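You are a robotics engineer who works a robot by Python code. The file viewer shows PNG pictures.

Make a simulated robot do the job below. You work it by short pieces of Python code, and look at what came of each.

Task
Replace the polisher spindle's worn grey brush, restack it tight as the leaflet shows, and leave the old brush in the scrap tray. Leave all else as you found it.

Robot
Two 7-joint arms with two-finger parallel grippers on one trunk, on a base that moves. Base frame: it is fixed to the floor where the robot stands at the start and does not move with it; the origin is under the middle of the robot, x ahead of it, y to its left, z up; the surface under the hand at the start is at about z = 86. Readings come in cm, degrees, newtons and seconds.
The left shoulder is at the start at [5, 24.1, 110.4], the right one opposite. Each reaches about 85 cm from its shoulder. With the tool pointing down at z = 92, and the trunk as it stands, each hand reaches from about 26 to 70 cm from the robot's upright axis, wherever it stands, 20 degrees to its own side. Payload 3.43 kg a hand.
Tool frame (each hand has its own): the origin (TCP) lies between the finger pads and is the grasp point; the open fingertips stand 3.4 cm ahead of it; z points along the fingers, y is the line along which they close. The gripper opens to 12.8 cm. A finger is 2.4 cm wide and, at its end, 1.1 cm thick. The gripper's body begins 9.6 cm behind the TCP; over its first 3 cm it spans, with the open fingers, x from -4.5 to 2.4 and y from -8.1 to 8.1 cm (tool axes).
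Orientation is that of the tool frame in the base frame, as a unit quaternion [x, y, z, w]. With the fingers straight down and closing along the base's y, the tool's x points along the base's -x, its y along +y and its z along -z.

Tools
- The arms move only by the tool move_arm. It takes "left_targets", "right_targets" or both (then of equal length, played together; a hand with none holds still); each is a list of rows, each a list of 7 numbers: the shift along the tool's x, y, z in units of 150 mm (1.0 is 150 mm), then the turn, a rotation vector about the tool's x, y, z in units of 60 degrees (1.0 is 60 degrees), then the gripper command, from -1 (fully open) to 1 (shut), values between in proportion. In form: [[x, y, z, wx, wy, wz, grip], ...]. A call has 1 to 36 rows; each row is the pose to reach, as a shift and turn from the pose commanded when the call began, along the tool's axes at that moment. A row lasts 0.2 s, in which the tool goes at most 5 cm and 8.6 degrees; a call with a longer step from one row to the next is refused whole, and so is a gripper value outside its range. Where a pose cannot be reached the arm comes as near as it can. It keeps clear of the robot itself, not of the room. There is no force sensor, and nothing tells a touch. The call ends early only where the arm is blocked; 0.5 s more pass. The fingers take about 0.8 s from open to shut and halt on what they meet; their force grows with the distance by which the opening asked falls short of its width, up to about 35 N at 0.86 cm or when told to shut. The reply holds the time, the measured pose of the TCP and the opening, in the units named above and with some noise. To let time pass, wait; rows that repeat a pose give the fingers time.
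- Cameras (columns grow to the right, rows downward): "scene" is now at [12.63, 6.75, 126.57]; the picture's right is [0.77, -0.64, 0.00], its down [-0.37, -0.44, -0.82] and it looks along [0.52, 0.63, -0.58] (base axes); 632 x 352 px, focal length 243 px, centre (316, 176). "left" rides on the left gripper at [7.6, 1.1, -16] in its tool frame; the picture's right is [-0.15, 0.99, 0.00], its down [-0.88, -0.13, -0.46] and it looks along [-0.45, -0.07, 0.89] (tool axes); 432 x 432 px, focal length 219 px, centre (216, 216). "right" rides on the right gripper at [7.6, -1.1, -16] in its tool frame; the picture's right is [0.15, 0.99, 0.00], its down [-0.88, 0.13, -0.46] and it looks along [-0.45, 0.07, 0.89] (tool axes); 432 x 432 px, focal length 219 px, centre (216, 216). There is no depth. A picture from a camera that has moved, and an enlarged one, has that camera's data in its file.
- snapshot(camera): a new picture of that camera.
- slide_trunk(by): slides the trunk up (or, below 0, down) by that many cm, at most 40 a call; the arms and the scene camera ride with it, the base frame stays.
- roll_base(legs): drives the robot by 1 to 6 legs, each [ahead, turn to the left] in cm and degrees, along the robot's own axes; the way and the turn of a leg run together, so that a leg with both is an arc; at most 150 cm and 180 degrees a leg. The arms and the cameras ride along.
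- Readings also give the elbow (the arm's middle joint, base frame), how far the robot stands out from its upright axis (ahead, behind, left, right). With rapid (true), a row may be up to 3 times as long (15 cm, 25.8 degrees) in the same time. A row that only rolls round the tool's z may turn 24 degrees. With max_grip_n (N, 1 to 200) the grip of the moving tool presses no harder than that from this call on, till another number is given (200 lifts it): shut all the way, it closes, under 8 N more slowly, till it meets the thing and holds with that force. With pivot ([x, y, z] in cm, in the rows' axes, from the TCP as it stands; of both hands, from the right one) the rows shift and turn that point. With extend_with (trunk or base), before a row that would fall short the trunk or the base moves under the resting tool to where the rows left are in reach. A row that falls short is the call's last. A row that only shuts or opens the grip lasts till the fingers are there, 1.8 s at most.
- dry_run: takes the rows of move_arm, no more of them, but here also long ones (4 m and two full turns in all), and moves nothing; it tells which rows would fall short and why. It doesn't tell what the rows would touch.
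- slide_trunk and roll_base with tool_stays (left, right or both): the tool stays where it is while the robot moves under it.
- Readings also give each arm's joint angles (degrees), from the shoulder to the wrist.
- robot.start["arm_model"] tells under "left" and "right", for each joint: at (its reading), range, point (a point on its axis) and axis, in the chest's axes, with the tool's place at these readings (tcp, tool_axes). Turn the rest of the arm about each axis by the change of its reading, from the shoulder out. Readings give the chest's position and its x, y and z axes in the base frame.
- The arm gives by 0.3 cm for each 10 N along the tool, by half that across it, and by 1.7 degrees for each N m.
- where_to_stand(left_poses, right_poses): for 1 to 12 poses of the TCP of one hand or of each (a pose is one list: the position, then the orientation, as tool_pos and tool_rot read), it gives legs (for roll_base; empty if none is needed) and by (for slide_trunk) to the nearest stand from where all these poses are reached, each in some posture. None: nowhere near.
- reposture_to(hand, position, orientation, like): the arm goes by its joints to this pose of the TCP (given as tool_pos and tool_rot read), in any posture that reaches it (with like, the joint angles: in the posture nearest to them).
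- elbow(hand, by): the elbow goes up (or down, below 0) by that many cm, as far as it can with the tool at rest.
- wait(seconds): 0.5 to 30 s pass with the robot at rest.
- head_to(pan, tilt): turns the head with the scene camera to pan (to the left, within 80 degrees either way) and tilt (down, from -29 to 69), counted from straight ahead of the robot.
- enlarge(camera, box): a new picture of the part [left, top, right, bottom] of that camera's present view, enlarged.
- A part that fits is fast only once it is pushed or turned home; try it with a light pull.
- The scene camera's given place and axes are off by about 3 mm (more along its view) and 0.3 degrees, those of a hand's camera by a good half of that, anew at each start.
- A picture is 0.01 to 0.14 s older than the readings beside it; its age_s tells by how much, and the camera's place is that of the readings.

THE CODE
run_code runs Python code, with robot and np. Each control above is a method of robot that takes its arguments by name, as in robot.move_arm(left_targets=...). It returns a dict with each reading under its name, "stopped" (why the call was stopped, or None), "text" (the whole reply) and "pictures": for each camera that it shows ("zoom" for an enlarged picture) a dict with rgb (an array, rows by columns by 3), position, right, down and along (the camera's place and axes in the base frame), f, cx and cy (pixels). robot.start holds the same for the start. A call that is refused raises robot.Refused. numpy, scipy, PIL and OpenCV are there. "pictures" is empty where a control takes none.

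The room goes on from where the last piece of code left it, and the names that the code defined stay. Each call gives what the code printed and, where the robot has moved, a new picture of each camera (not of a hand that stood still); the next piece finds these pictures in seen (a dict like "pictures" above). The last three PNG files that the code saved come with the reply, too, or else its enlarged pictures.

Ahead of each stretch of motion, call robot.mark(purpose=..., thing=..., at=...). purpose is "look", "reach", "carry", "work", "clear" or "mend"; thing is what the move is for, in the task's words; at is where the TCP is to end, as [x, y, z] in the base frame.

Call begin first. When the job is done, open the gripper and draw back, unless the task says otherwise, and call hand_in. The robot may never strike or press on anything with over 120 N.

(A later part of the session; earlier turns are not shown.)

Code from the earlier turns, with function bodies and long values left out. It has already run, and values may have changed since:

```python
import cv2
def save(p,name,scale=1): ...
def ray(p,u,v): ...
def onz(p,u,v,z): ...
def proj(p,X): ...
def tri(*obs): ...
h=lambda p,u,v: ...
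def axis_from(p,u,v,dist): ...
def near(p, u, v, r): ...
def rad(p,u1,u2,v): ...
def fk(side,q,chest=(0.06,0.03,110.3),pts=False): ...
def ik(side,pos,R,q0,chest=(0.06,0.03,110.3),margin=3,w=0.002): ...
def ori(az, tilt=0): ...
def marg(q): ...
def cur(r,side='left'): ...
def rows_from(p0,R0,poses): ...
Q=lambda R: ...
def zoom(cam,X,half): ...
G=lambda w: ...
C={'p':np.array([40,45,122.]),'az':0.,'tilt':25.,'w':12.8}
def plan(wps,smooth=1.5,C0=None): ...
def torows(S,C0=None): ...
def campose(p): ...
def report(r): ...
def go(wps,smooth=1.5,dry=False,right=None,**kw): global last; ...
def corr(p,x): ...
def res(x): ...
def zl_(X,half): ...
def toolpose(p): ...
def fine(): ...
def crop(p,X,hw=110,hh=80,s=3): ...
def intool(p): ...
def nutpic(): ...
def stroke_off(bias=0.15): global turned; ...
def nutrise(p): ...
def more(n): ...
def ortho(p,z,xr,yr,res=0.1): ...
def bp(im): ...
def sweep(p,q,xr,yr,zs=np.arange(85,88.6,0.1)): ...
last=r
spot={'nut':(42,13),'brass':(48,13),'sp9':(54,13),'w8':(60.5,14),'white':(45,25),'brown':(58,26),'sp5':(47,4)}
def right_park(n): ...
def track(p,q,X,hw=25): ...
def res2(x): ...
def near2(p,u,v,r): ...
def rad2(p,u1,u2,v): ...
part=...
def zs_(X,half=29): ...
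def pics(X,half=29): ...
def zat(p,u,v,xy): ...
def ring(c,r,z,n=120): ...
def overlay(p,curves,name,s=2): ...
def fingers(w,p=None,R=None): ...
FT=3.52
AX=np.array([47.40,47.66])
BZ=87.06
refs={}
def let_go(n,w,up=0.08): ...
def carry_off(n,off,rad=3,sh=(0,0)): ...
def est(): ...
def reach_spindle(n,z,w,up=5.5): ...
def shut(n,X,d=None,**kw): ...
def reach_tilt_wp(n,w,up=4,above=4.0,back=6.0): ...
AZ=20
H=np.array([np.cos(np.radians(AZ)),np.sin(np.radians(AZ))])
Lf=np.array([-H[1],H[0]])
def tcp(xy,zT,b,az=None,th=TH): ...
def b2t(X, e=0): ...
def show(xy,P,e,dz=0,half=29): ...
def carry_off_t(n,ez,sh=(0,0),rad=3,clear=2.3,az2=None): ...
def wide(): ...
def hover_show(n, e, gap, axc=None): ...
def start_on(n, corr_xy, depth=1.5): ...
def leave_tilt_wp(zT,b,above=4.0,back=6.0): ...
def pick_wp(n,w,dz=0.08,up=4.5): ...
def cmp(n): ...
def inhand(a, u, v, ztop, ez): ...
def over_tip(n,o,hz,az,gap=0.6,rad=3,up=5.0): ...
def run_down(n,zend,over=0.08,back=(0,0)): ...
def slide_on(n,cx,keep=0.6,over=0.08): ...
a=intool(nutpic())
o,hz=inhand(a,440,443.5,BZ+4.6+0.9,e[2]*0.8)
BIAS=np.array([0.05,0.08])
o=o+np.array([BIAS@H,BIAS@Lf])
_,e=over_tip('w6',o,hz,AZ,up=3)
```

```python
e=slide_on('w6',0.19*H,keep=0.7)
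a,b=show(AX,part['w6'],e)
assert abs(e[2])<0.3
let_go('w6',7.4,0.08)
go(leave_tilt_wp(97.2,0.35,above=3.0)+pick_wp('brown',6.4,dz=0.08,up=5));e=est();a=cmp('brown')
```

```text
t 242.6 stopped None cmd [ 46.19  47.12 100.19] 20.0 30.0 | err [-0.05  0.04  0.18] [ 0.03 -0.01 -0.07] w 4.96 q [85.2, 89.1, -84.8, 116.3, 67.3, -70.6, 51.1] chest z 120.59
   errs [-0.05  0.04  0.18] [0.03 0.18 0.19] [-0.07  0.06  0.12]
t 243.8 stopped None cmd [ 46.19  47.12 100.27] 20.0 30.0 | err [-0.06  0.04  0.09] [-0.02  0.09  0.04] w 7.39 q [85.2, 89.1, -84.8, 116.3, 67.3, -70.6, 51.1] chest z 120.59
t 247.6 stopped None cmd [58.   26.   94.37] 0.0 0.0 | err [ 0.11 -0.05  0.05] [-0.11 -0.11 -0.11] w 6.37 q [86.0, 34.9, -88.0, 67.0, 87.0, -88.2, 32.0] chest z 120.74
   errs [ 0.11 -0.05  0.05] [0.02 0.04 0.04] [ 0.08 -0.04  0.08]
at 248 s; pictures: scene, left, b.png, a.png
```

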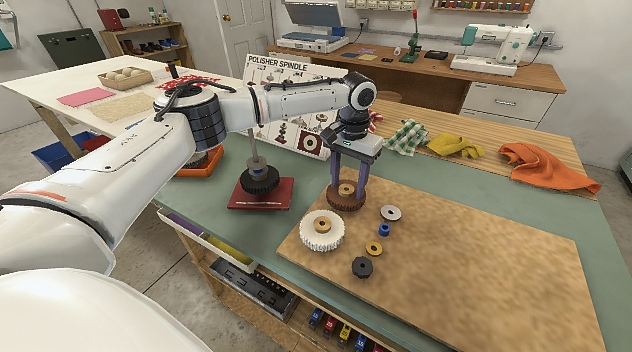

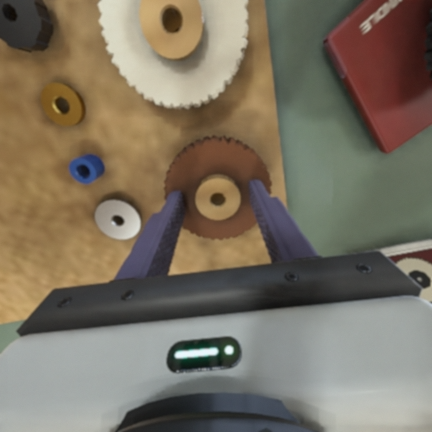

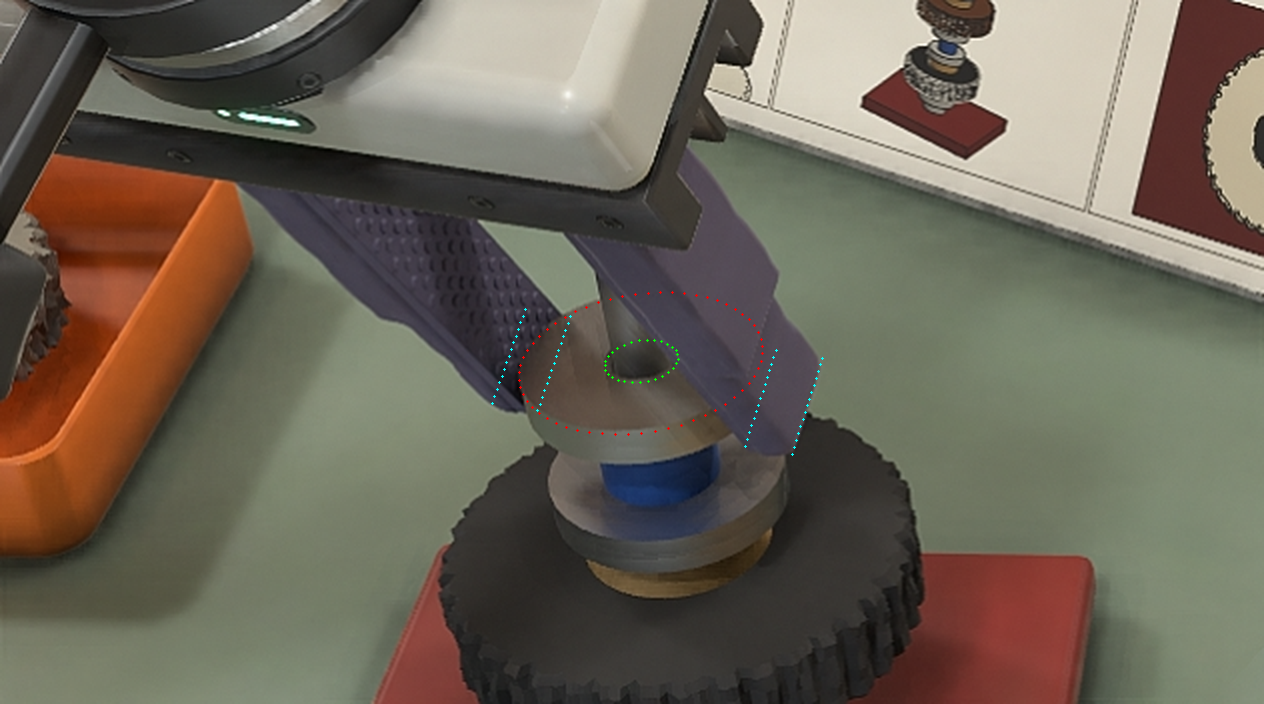

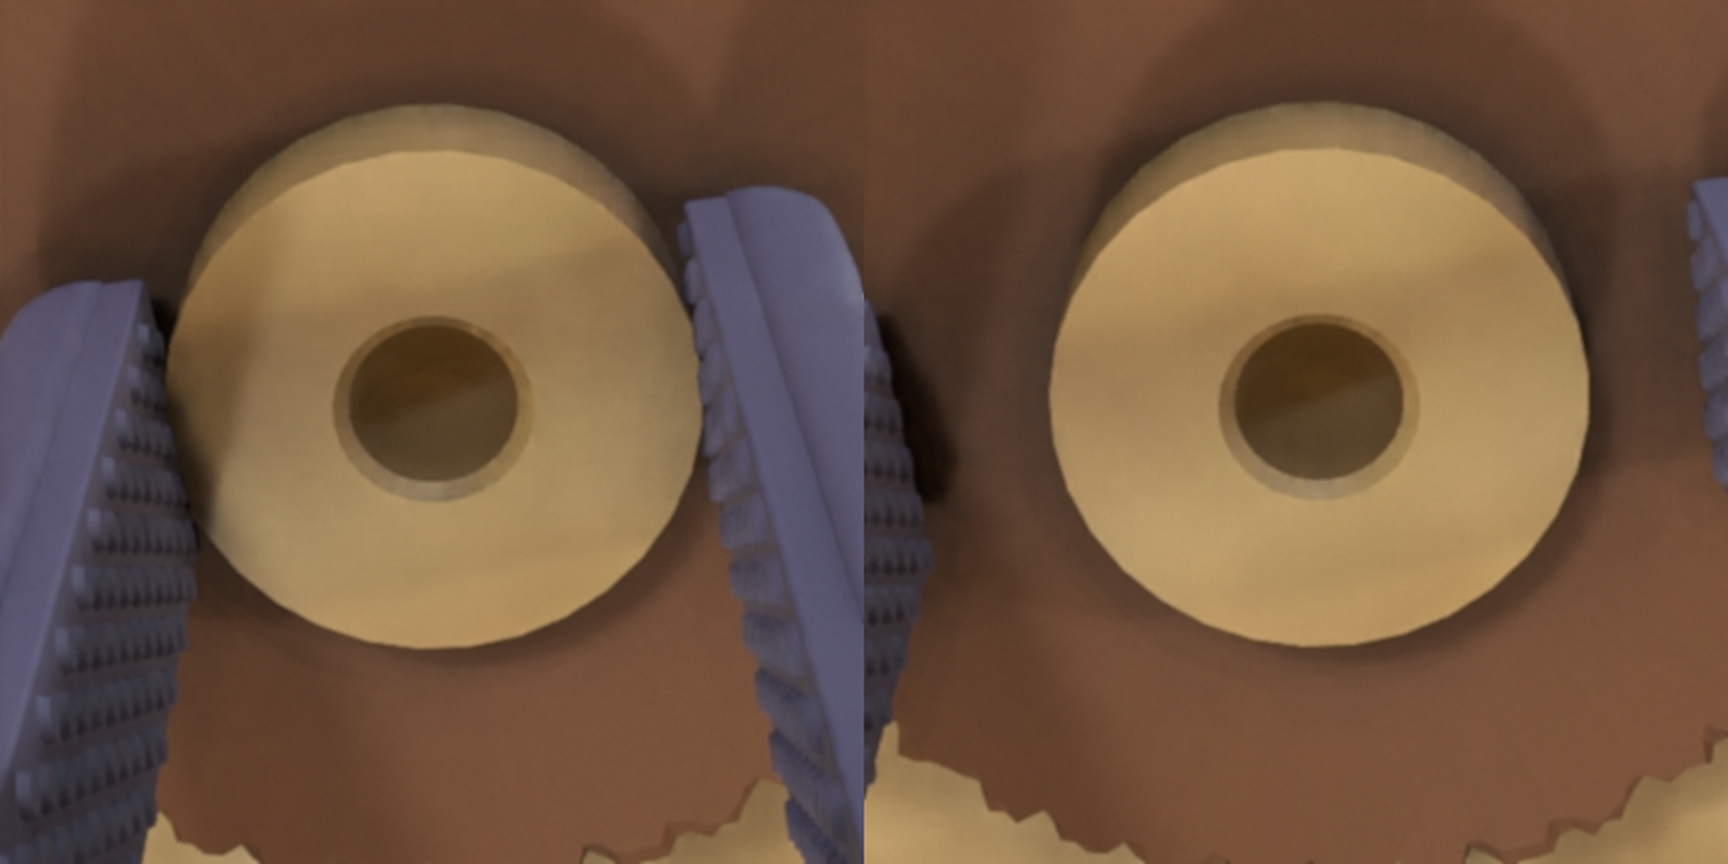

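```python
r=go([dict(d=[0,0.15,0],n=1),dict(w=0,n=1)],smooth=0,max_grip_n=30);e=est();a=intool(nutpic());save(a,'c.png',2)
assert 3.8<last['left_grip_width']<4.3
def hole(a,ref,uv):
    # centre of the part's hole, by matching the reference picture round its known centre
    u,v=int(uv[0]/2),int(uv[1]/2);g=lambda p:cv2.GaussianBlur(p['rgb'].astype(np.float32).mean(2),(0,0),1.2)
    def ed(p): x=g(p);return np.hypot(cv2.Sobel(x,-1,1,0),cv2.Sobel(x,-1,0,1))**0.5
    t=ed(ref)[v-62:v+62,u-62:u+62];m=cv2.matchTemplate(ed(a),t,cv2.TM_CCOEFF_NORMED);_,mx,_,loc=cv2.minMaxLoc(m)
    out=np.array(uv)+2*(np.array(loc)+62-[u,v]);print('hole',out,round(mx,2));return out
uv=hole(a,refs['brown'],(433,409))
o,hz=inhand(a,*uv,BZ+4.6,e[2]);print(o,hz)
go([dict(d=[0,0,5]),dict(p=[52,37,122.5]),dict(p=[*AX,122.5]),dict(p=[*AX,105.4])],dry=True)
```

```text
t 249.3 stopped None cmd [58.   26.15 94.37] 0.0 0.0 | err [0.07 0.01 0.07] [-0.11 -0.11 -0.11] w 4.14 q [85.9, 35.1, -88.0, 67.0, 87.0, -88.2, 31.7] chest z 120.74
   errs [0.07 0.01 0.07] [0.07 0.11 0.04] [ 0.03  0.   -0.01]
hole [433 409] 0.99
[-0.02  0.  ] 2.739617554117828
16 rows; every row is in reach
at 249 s; pictures: scene, left, c.png
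```

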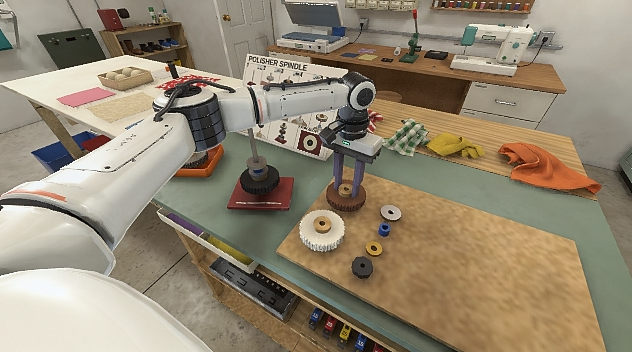

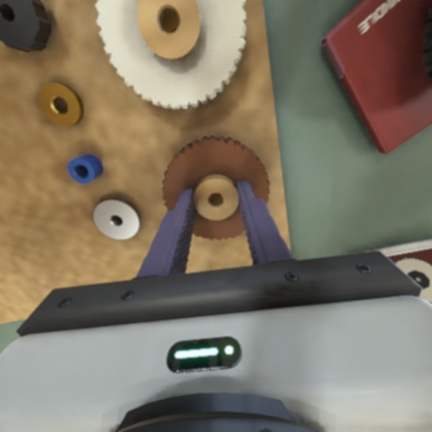

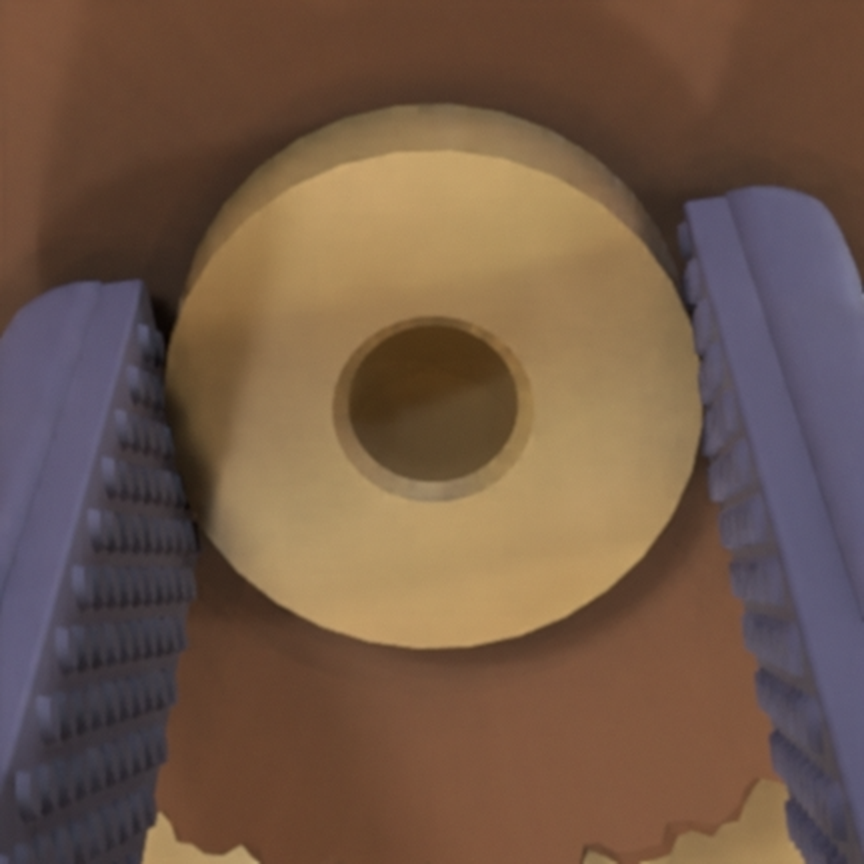

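```python
_,e=over_tip('brown',o+[0,0.03],hz,0,rad=4.5,up=4)
Pm=zs_([*AX,96]);overlay(Pm,[ring(AX,2.6,98.15,60),ring(AX,2.6,97.25,60),ring(AX,2.6,95.25,60),ring(AX,2.6,94.35,60)],'c.png')
```

```text
t 253.1 stopped None cmd [ 47.42  47.63 120.79] 0.0 0.0 | err [0.09 0.18 0.19] [ 0.23  0.23 -0.11] w 4.14 q [130.5, 55.6, -109.9, 62.8, 103.4, -112.8, 5.8] chest z 120.65
   errs [0.09 0.18 0.19] [-0.    0.07  0.05] [0.03 0.12 0.12]
at 253 s; pictures: scene, left, b.png, a.png, c.png
```

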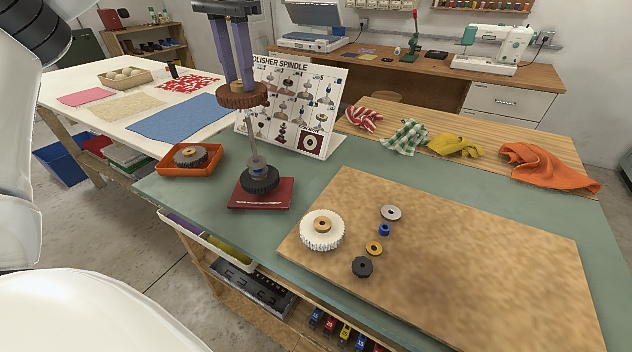

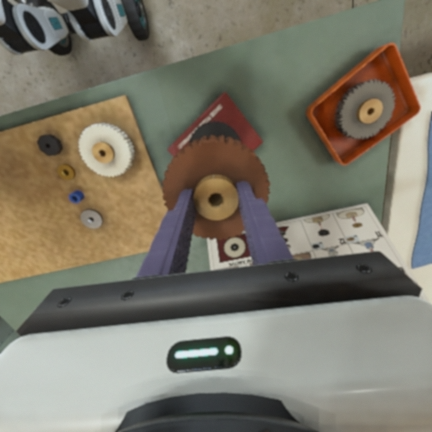

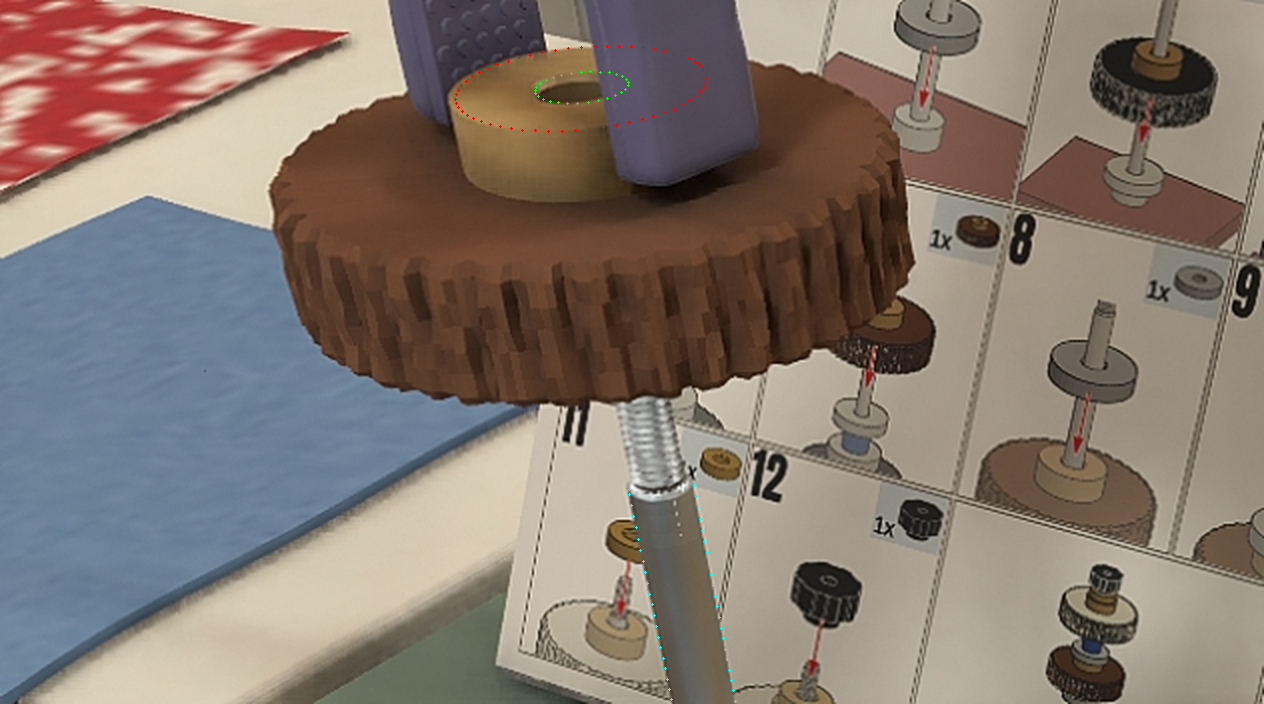

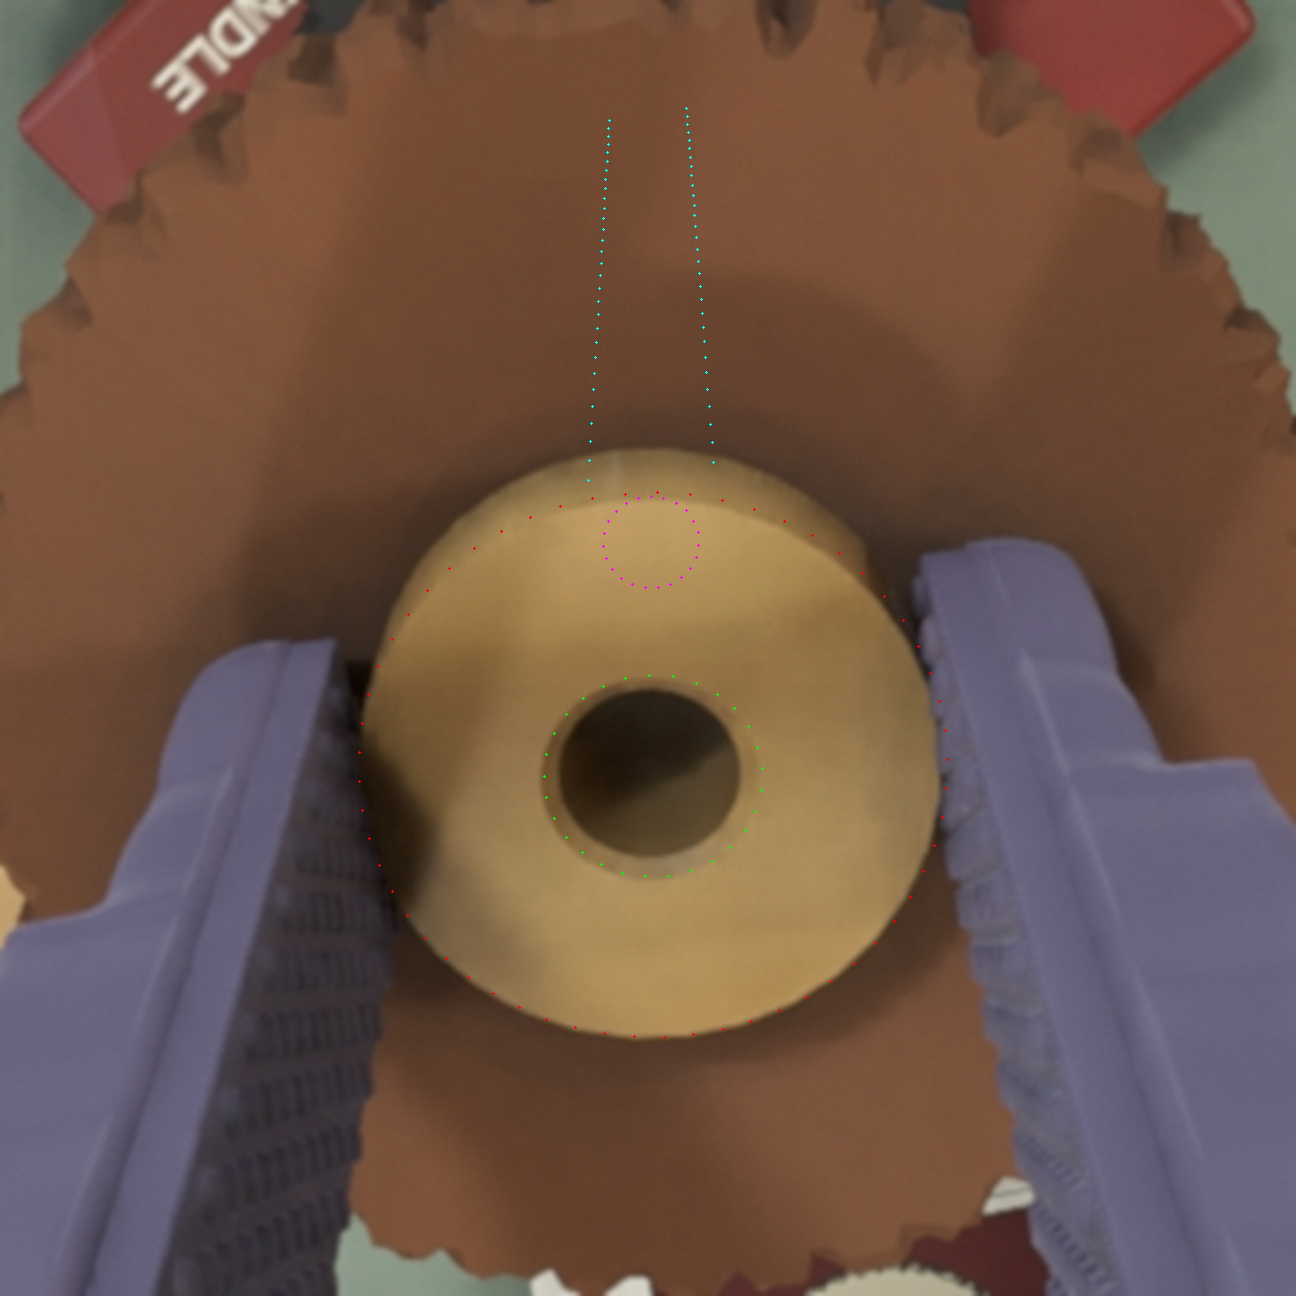

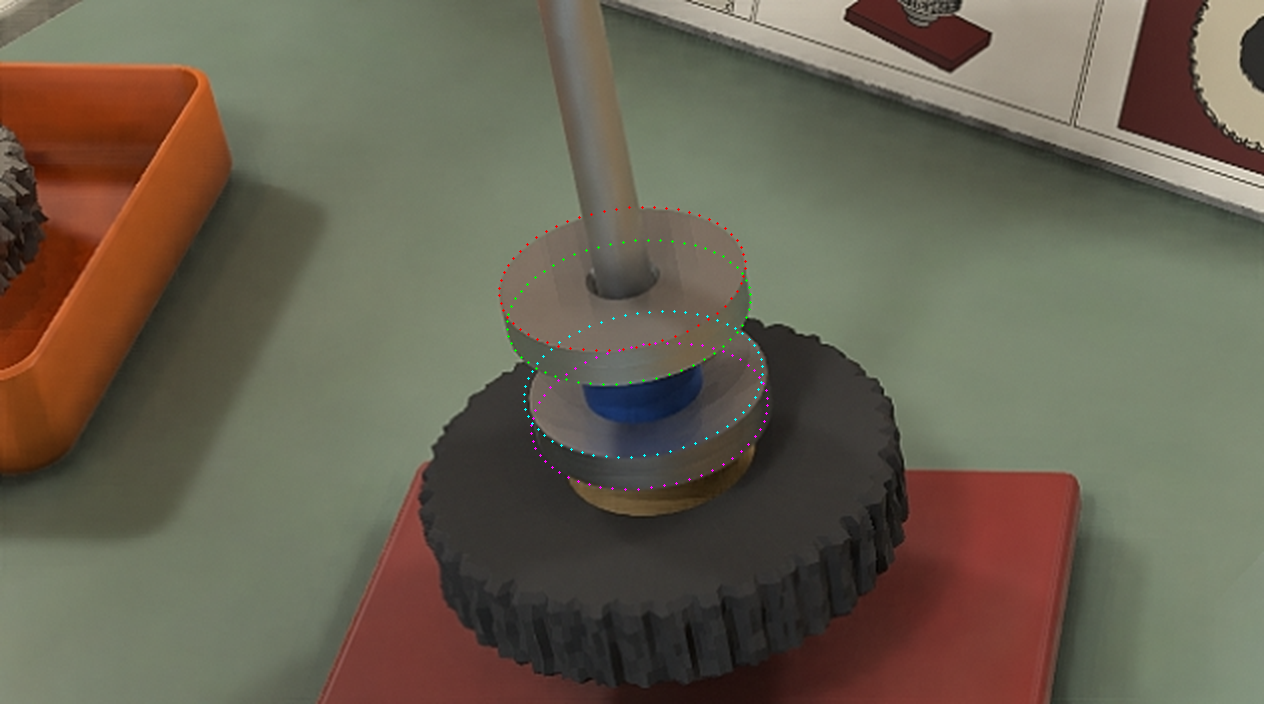

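```python
cx=np.array([0.0,-0.11])
e=start_on('brown',cx);assert e[2]<0.3
e=run_down('brown',part['brown']['zend'],back=-0.4*cx)
a,b=show(AX,part['brown'],e)
```

```text
t 254.4 stopped None cmd [ 47.42  47.52 119.29] 0.0 0.0 | err [ 0.06 -0.11  0.09] [ 0.23  0.23 -0.11] w 4.14 q [129.3, 57.2, -109.7, 65.9, 103.2, -111.2, 7.4] chest z 120.65
   errs [ 0.06 -0.11  0.09] [ 0.08  0.18 -0.08] [ 0.02 -0.02  0.09]
t 257.6 stopped None cmd [ 47.42  47.56 105.41] 0.0 0.0 | err [0.16 0.15 0.2 ] [ 0.23  0.23 -0.11] w 4.14 q [119.3, 66.0, -115.4, 79.9, 100.9, -93.8, 11.6] chest z 120.6
   errs [0.16 0.15 0.2 ] [0.12 0.02 0.18] [0.09 0.08 0.13]
at 258 s; pictures: scene, left, a.png, b.png
```

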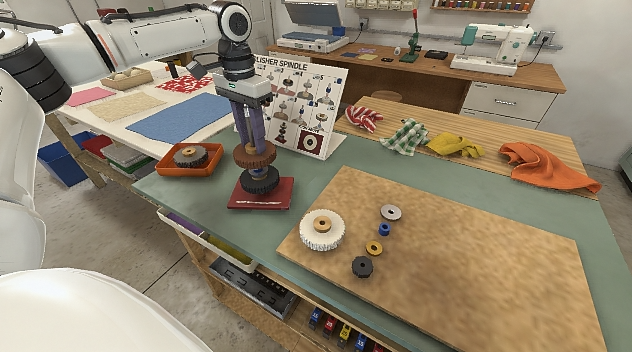

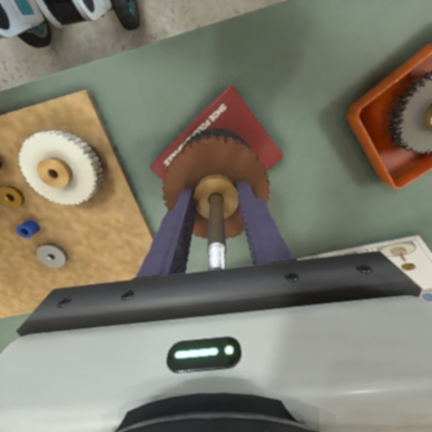

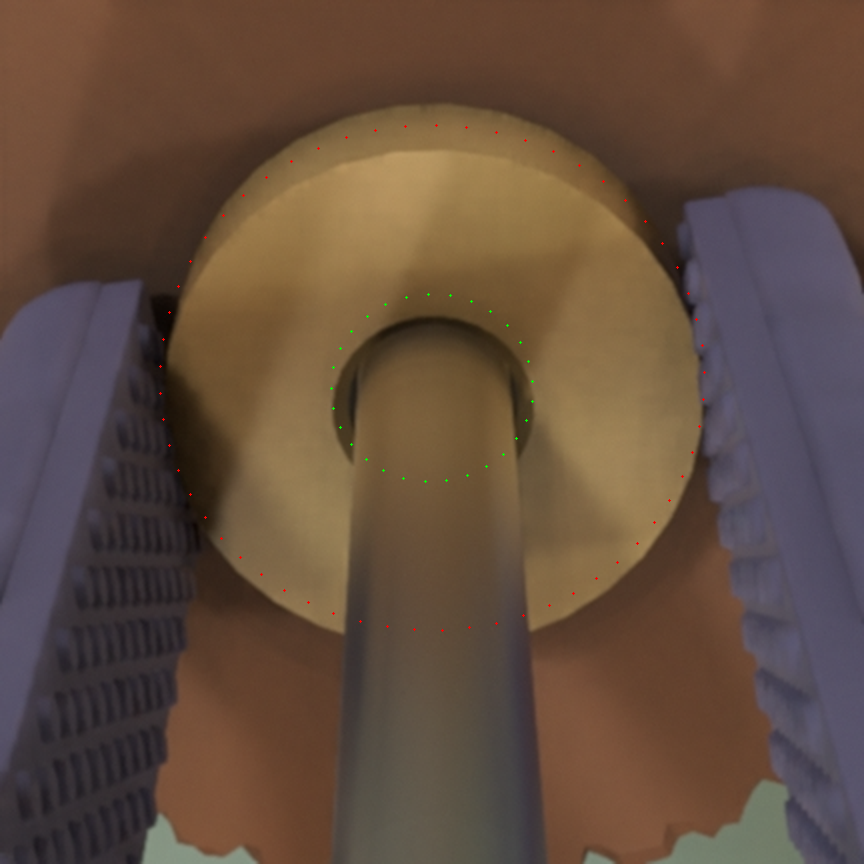

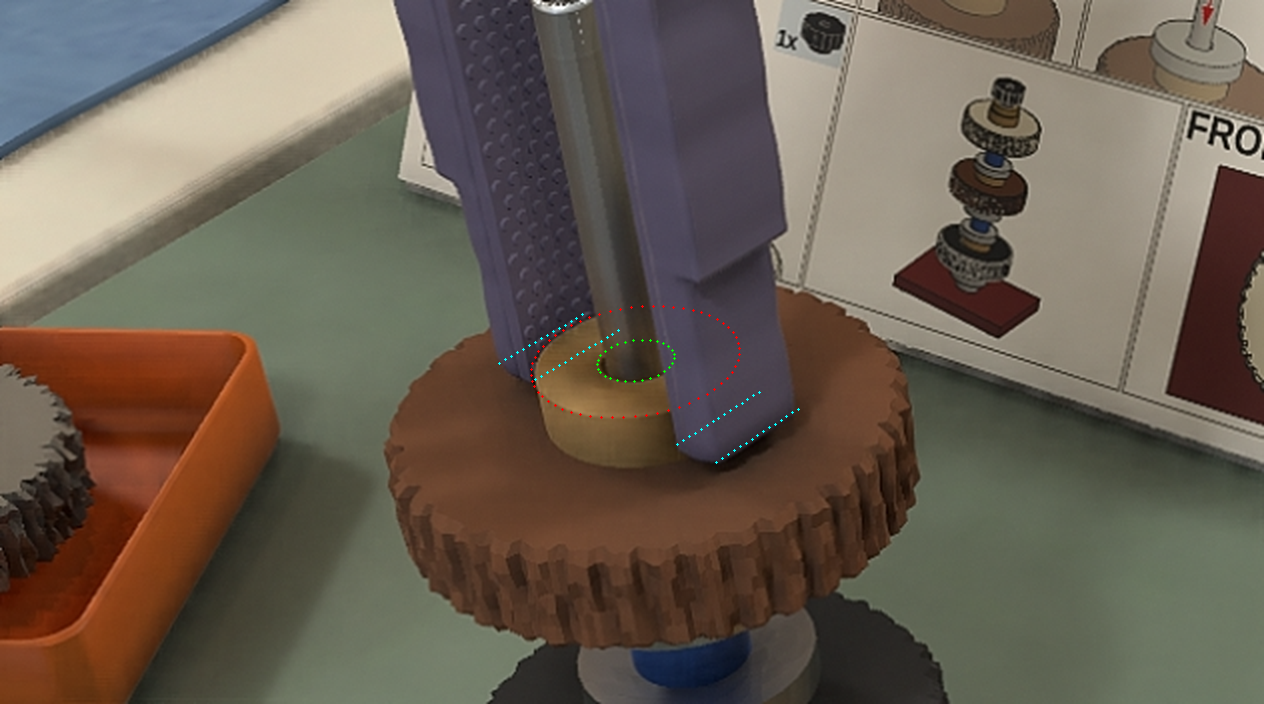

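```python
def leave_up_wp(n):
    d=np.array(spot[n])-AX;d/=np.linalg.norm(d);p=C['p']
    wp=[dict(d=[0,0,1.0],v=1.2)]
    if p[2]<115.3: wp+=[dict(p=[*p[:2],116.5],v=3)]
    return wp+[dict(p=[*p[:2],118.6],v=1.6),dict(p=[*(AX+d*12),118.3])]
let_go('brown',6.4,0.1)
go(leave_up_wp('w8')+pick_wp('w8',7.2,dz=0.1,up=6));e=est();a=cmp('w8');uv=hole(a,refs['w8'],(433,405))
```

```text
t 258.6 stopped None cmd [ 47.42  47.56 105.51] 0.0 0.0 | err [ 0.03  0.01 -0.03] [ 0.23  0.23 -0.11] w 6.43 q [119.4, 66.3, -115.3, 80.4, 100.8, -93.9, 11.7] chest z 120.6
t 263.6 stopped None cmd [60.5 14.  90.8] 0.0 0.0 | err [ 0.12 -0.1  -0.14] [0.23 0.34 0.  ] w 7.22 q [93.3, 12.6, -112.8, 50.3, 107.2, -75.6, 34.9] chest z 120.37
   errs [ 0.12 -0.1  -0.14] [ 0.16 -0.03  0.05] [ 0.05 -0.02 -0.05]
hole [427 395] 0.97
at 264 s; pictures: scene, left, a.png
```

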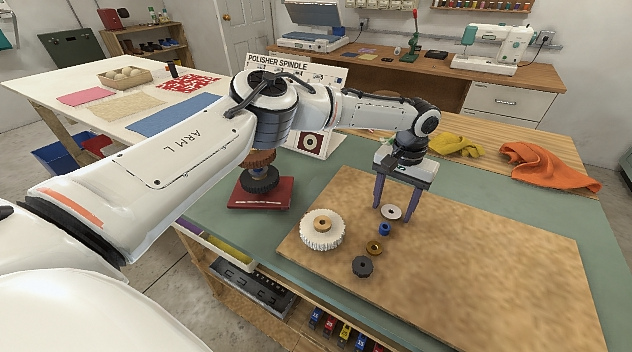

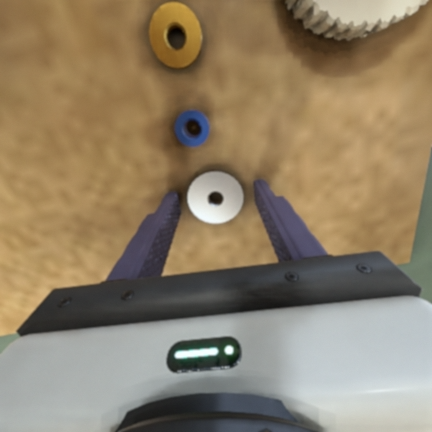

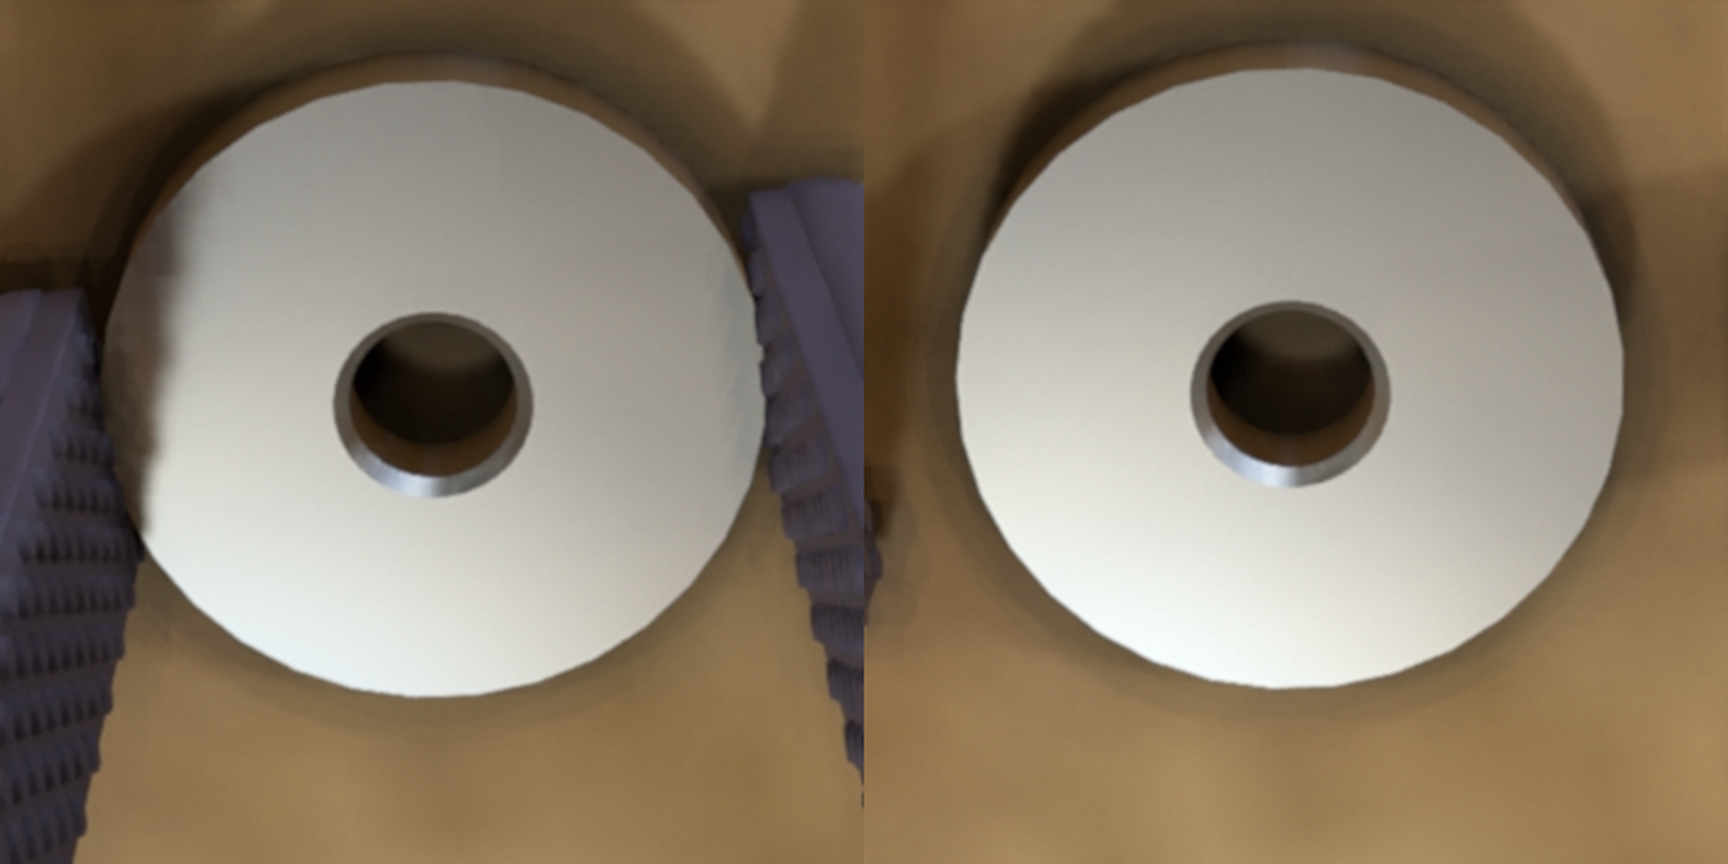

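```python
r=go([dict(w=0,n=1)],smooth=0,max_grip_n=25);e=est();a=intool(nutpic())
assert 4.8<last['left_grip_width']<5.3
uv=hole(a,refs['w8'],(433,405));o,hz=inhand(a,*uv,BZ+0.9,e[2]);print(o,hz)
_,e=over_tip('w8',o+[0.02,0.05],hz,0,up=6.5)
```

```text
t 266.2 stopped None cmd [60.5 14.  90.8] 0.0 0.0 | err [ 0.12 -0.1  -0.16] [0.11 0.34 0.11] w 5.12 q [93.3, 12.6, -112.8, 50.3, 107.1, -75.6, 34.9] chest z 120.37
   errs [ 0.12 -0.1  -0.16] [ 0.16 -0.03  0.03] [ 0.08  0.01 -0.05]
hole [431 395] 0.98
[-0.12  0.  ] 2.7770152673964645
t 270.3 stopped None cmd [ 47.5   47.61 117.13] 0.0 0.0 | err [0.02 0.13 0.06] [-0.11  0.    0.11] w 5.12 q [127.4, 59.2, -109.8, 68.7, 102.7, -108.8, 8.2] chest z 120.71
   errs [0.02 0.13 0.06] [0.12 0.15 0.07] [0.01 0.05 0.07]
at 270 s; pictures: scene, left, b.png, a.png
```

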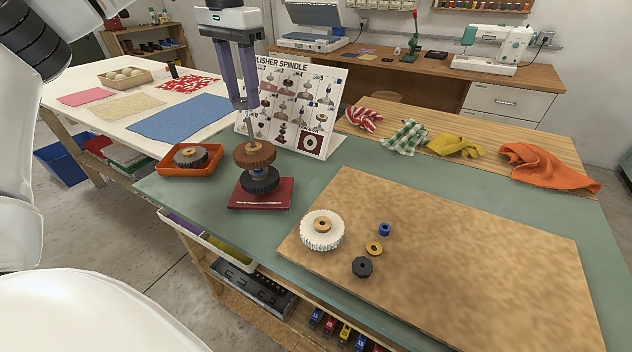

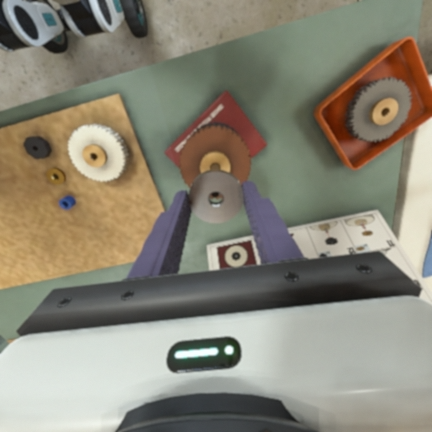

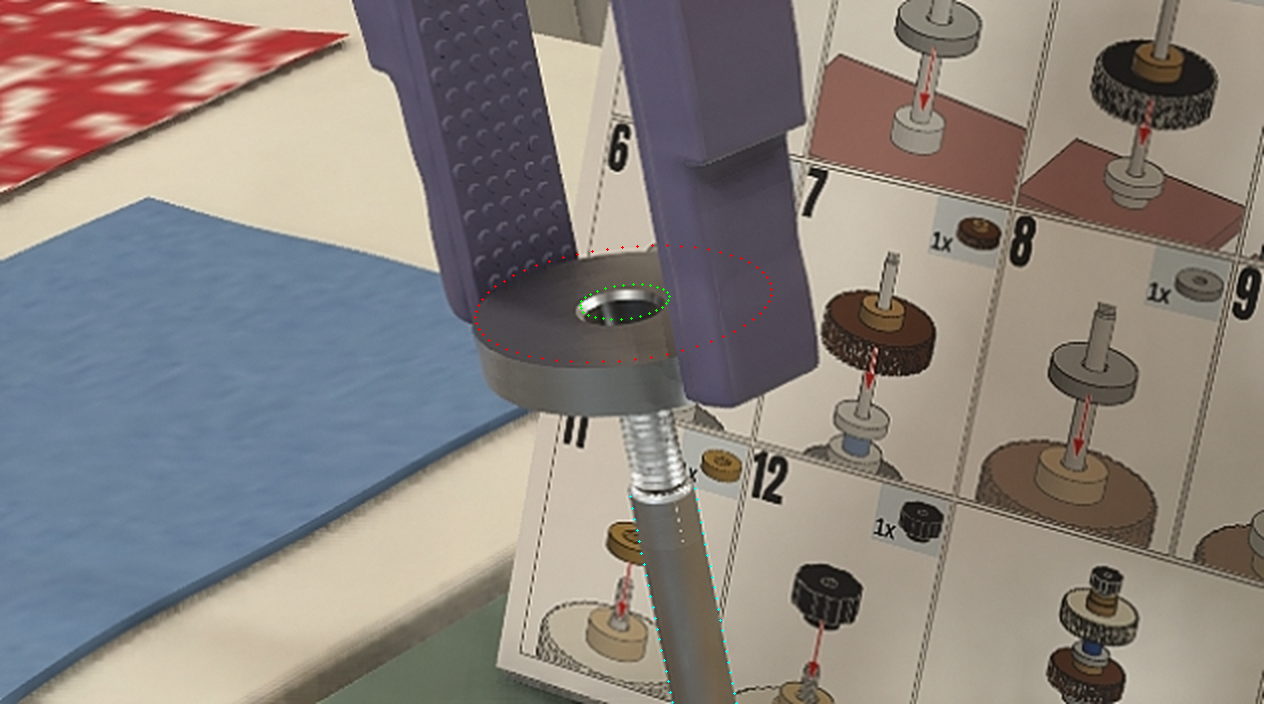

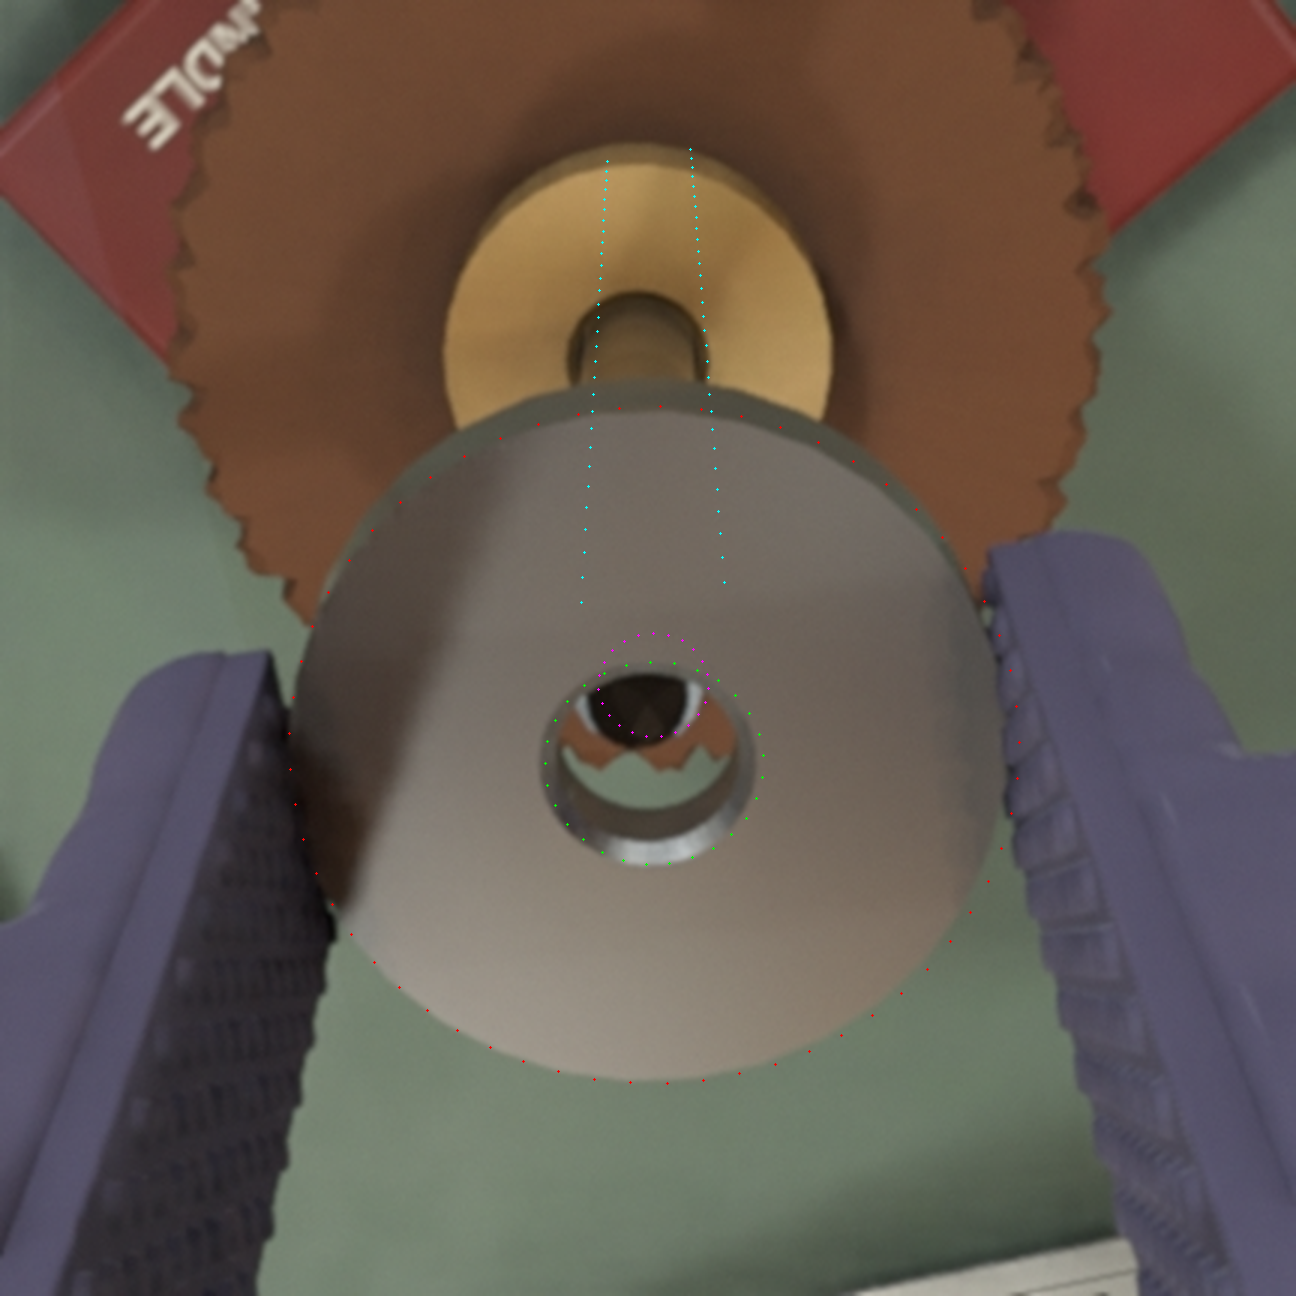

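```python
e=slide_on('w8',np.array([0.02,-0.08]),keep=0.6,over=0.05)
a,b=show(AX,part['w8'],e)
assert abs(e[2])<0.3
let_go('w8',7.2,0.06)
go(leave_up_wp('sp9')+pick_wp('sp9',4.8,dz=0.1,up=6));e=est();a=cmp('sp9');uv=hole(a,refs['sp9'],(434,454))
```

```text
t 273.5 stopped None cmd [ 47.52  47.56 106.38] 0.0 0.0 | err [0.03 0.   0.03] [0.   0.   0.11] w 5.12 q [120.0, 65.6, -114.9, 79.4, 101.2, -95.0, 11.6] chest z 120.69
   errs [0.03 0.   0.03] [ 0.1   0.08 -0.01] [ 0.03 -0.03  0.17]
t 274.5 stopped None cmd [ 47.52  47.56 106.44] 0.0 0.0 | err [ 0.02  0.01 -0.04] [0.   0.   0.11] w 7.2 q [119.9, 65.6, -114.9, 79.4, 101.2, -95.0, 11.6] chest z 120.69
t 279.5 stopped None cmd [54.   13.   90.92] 0.0 0.0 | err [ 0.14 -0.01 -0.06] [ 0.   -0.23  0.23] w 4.87 q [97.8, 21.3, -114.6, 75.4, 103.1, -71.0, 50.5] chest z 120.65
   errs [ 0.14 -0.01 -0.06] [ 0.17  0.07 -0.04] [ 0.13 -0.05  0.03]
hole [448 442] 0.84
at 280 s; pictures: scene, left, b.png, a.png
```

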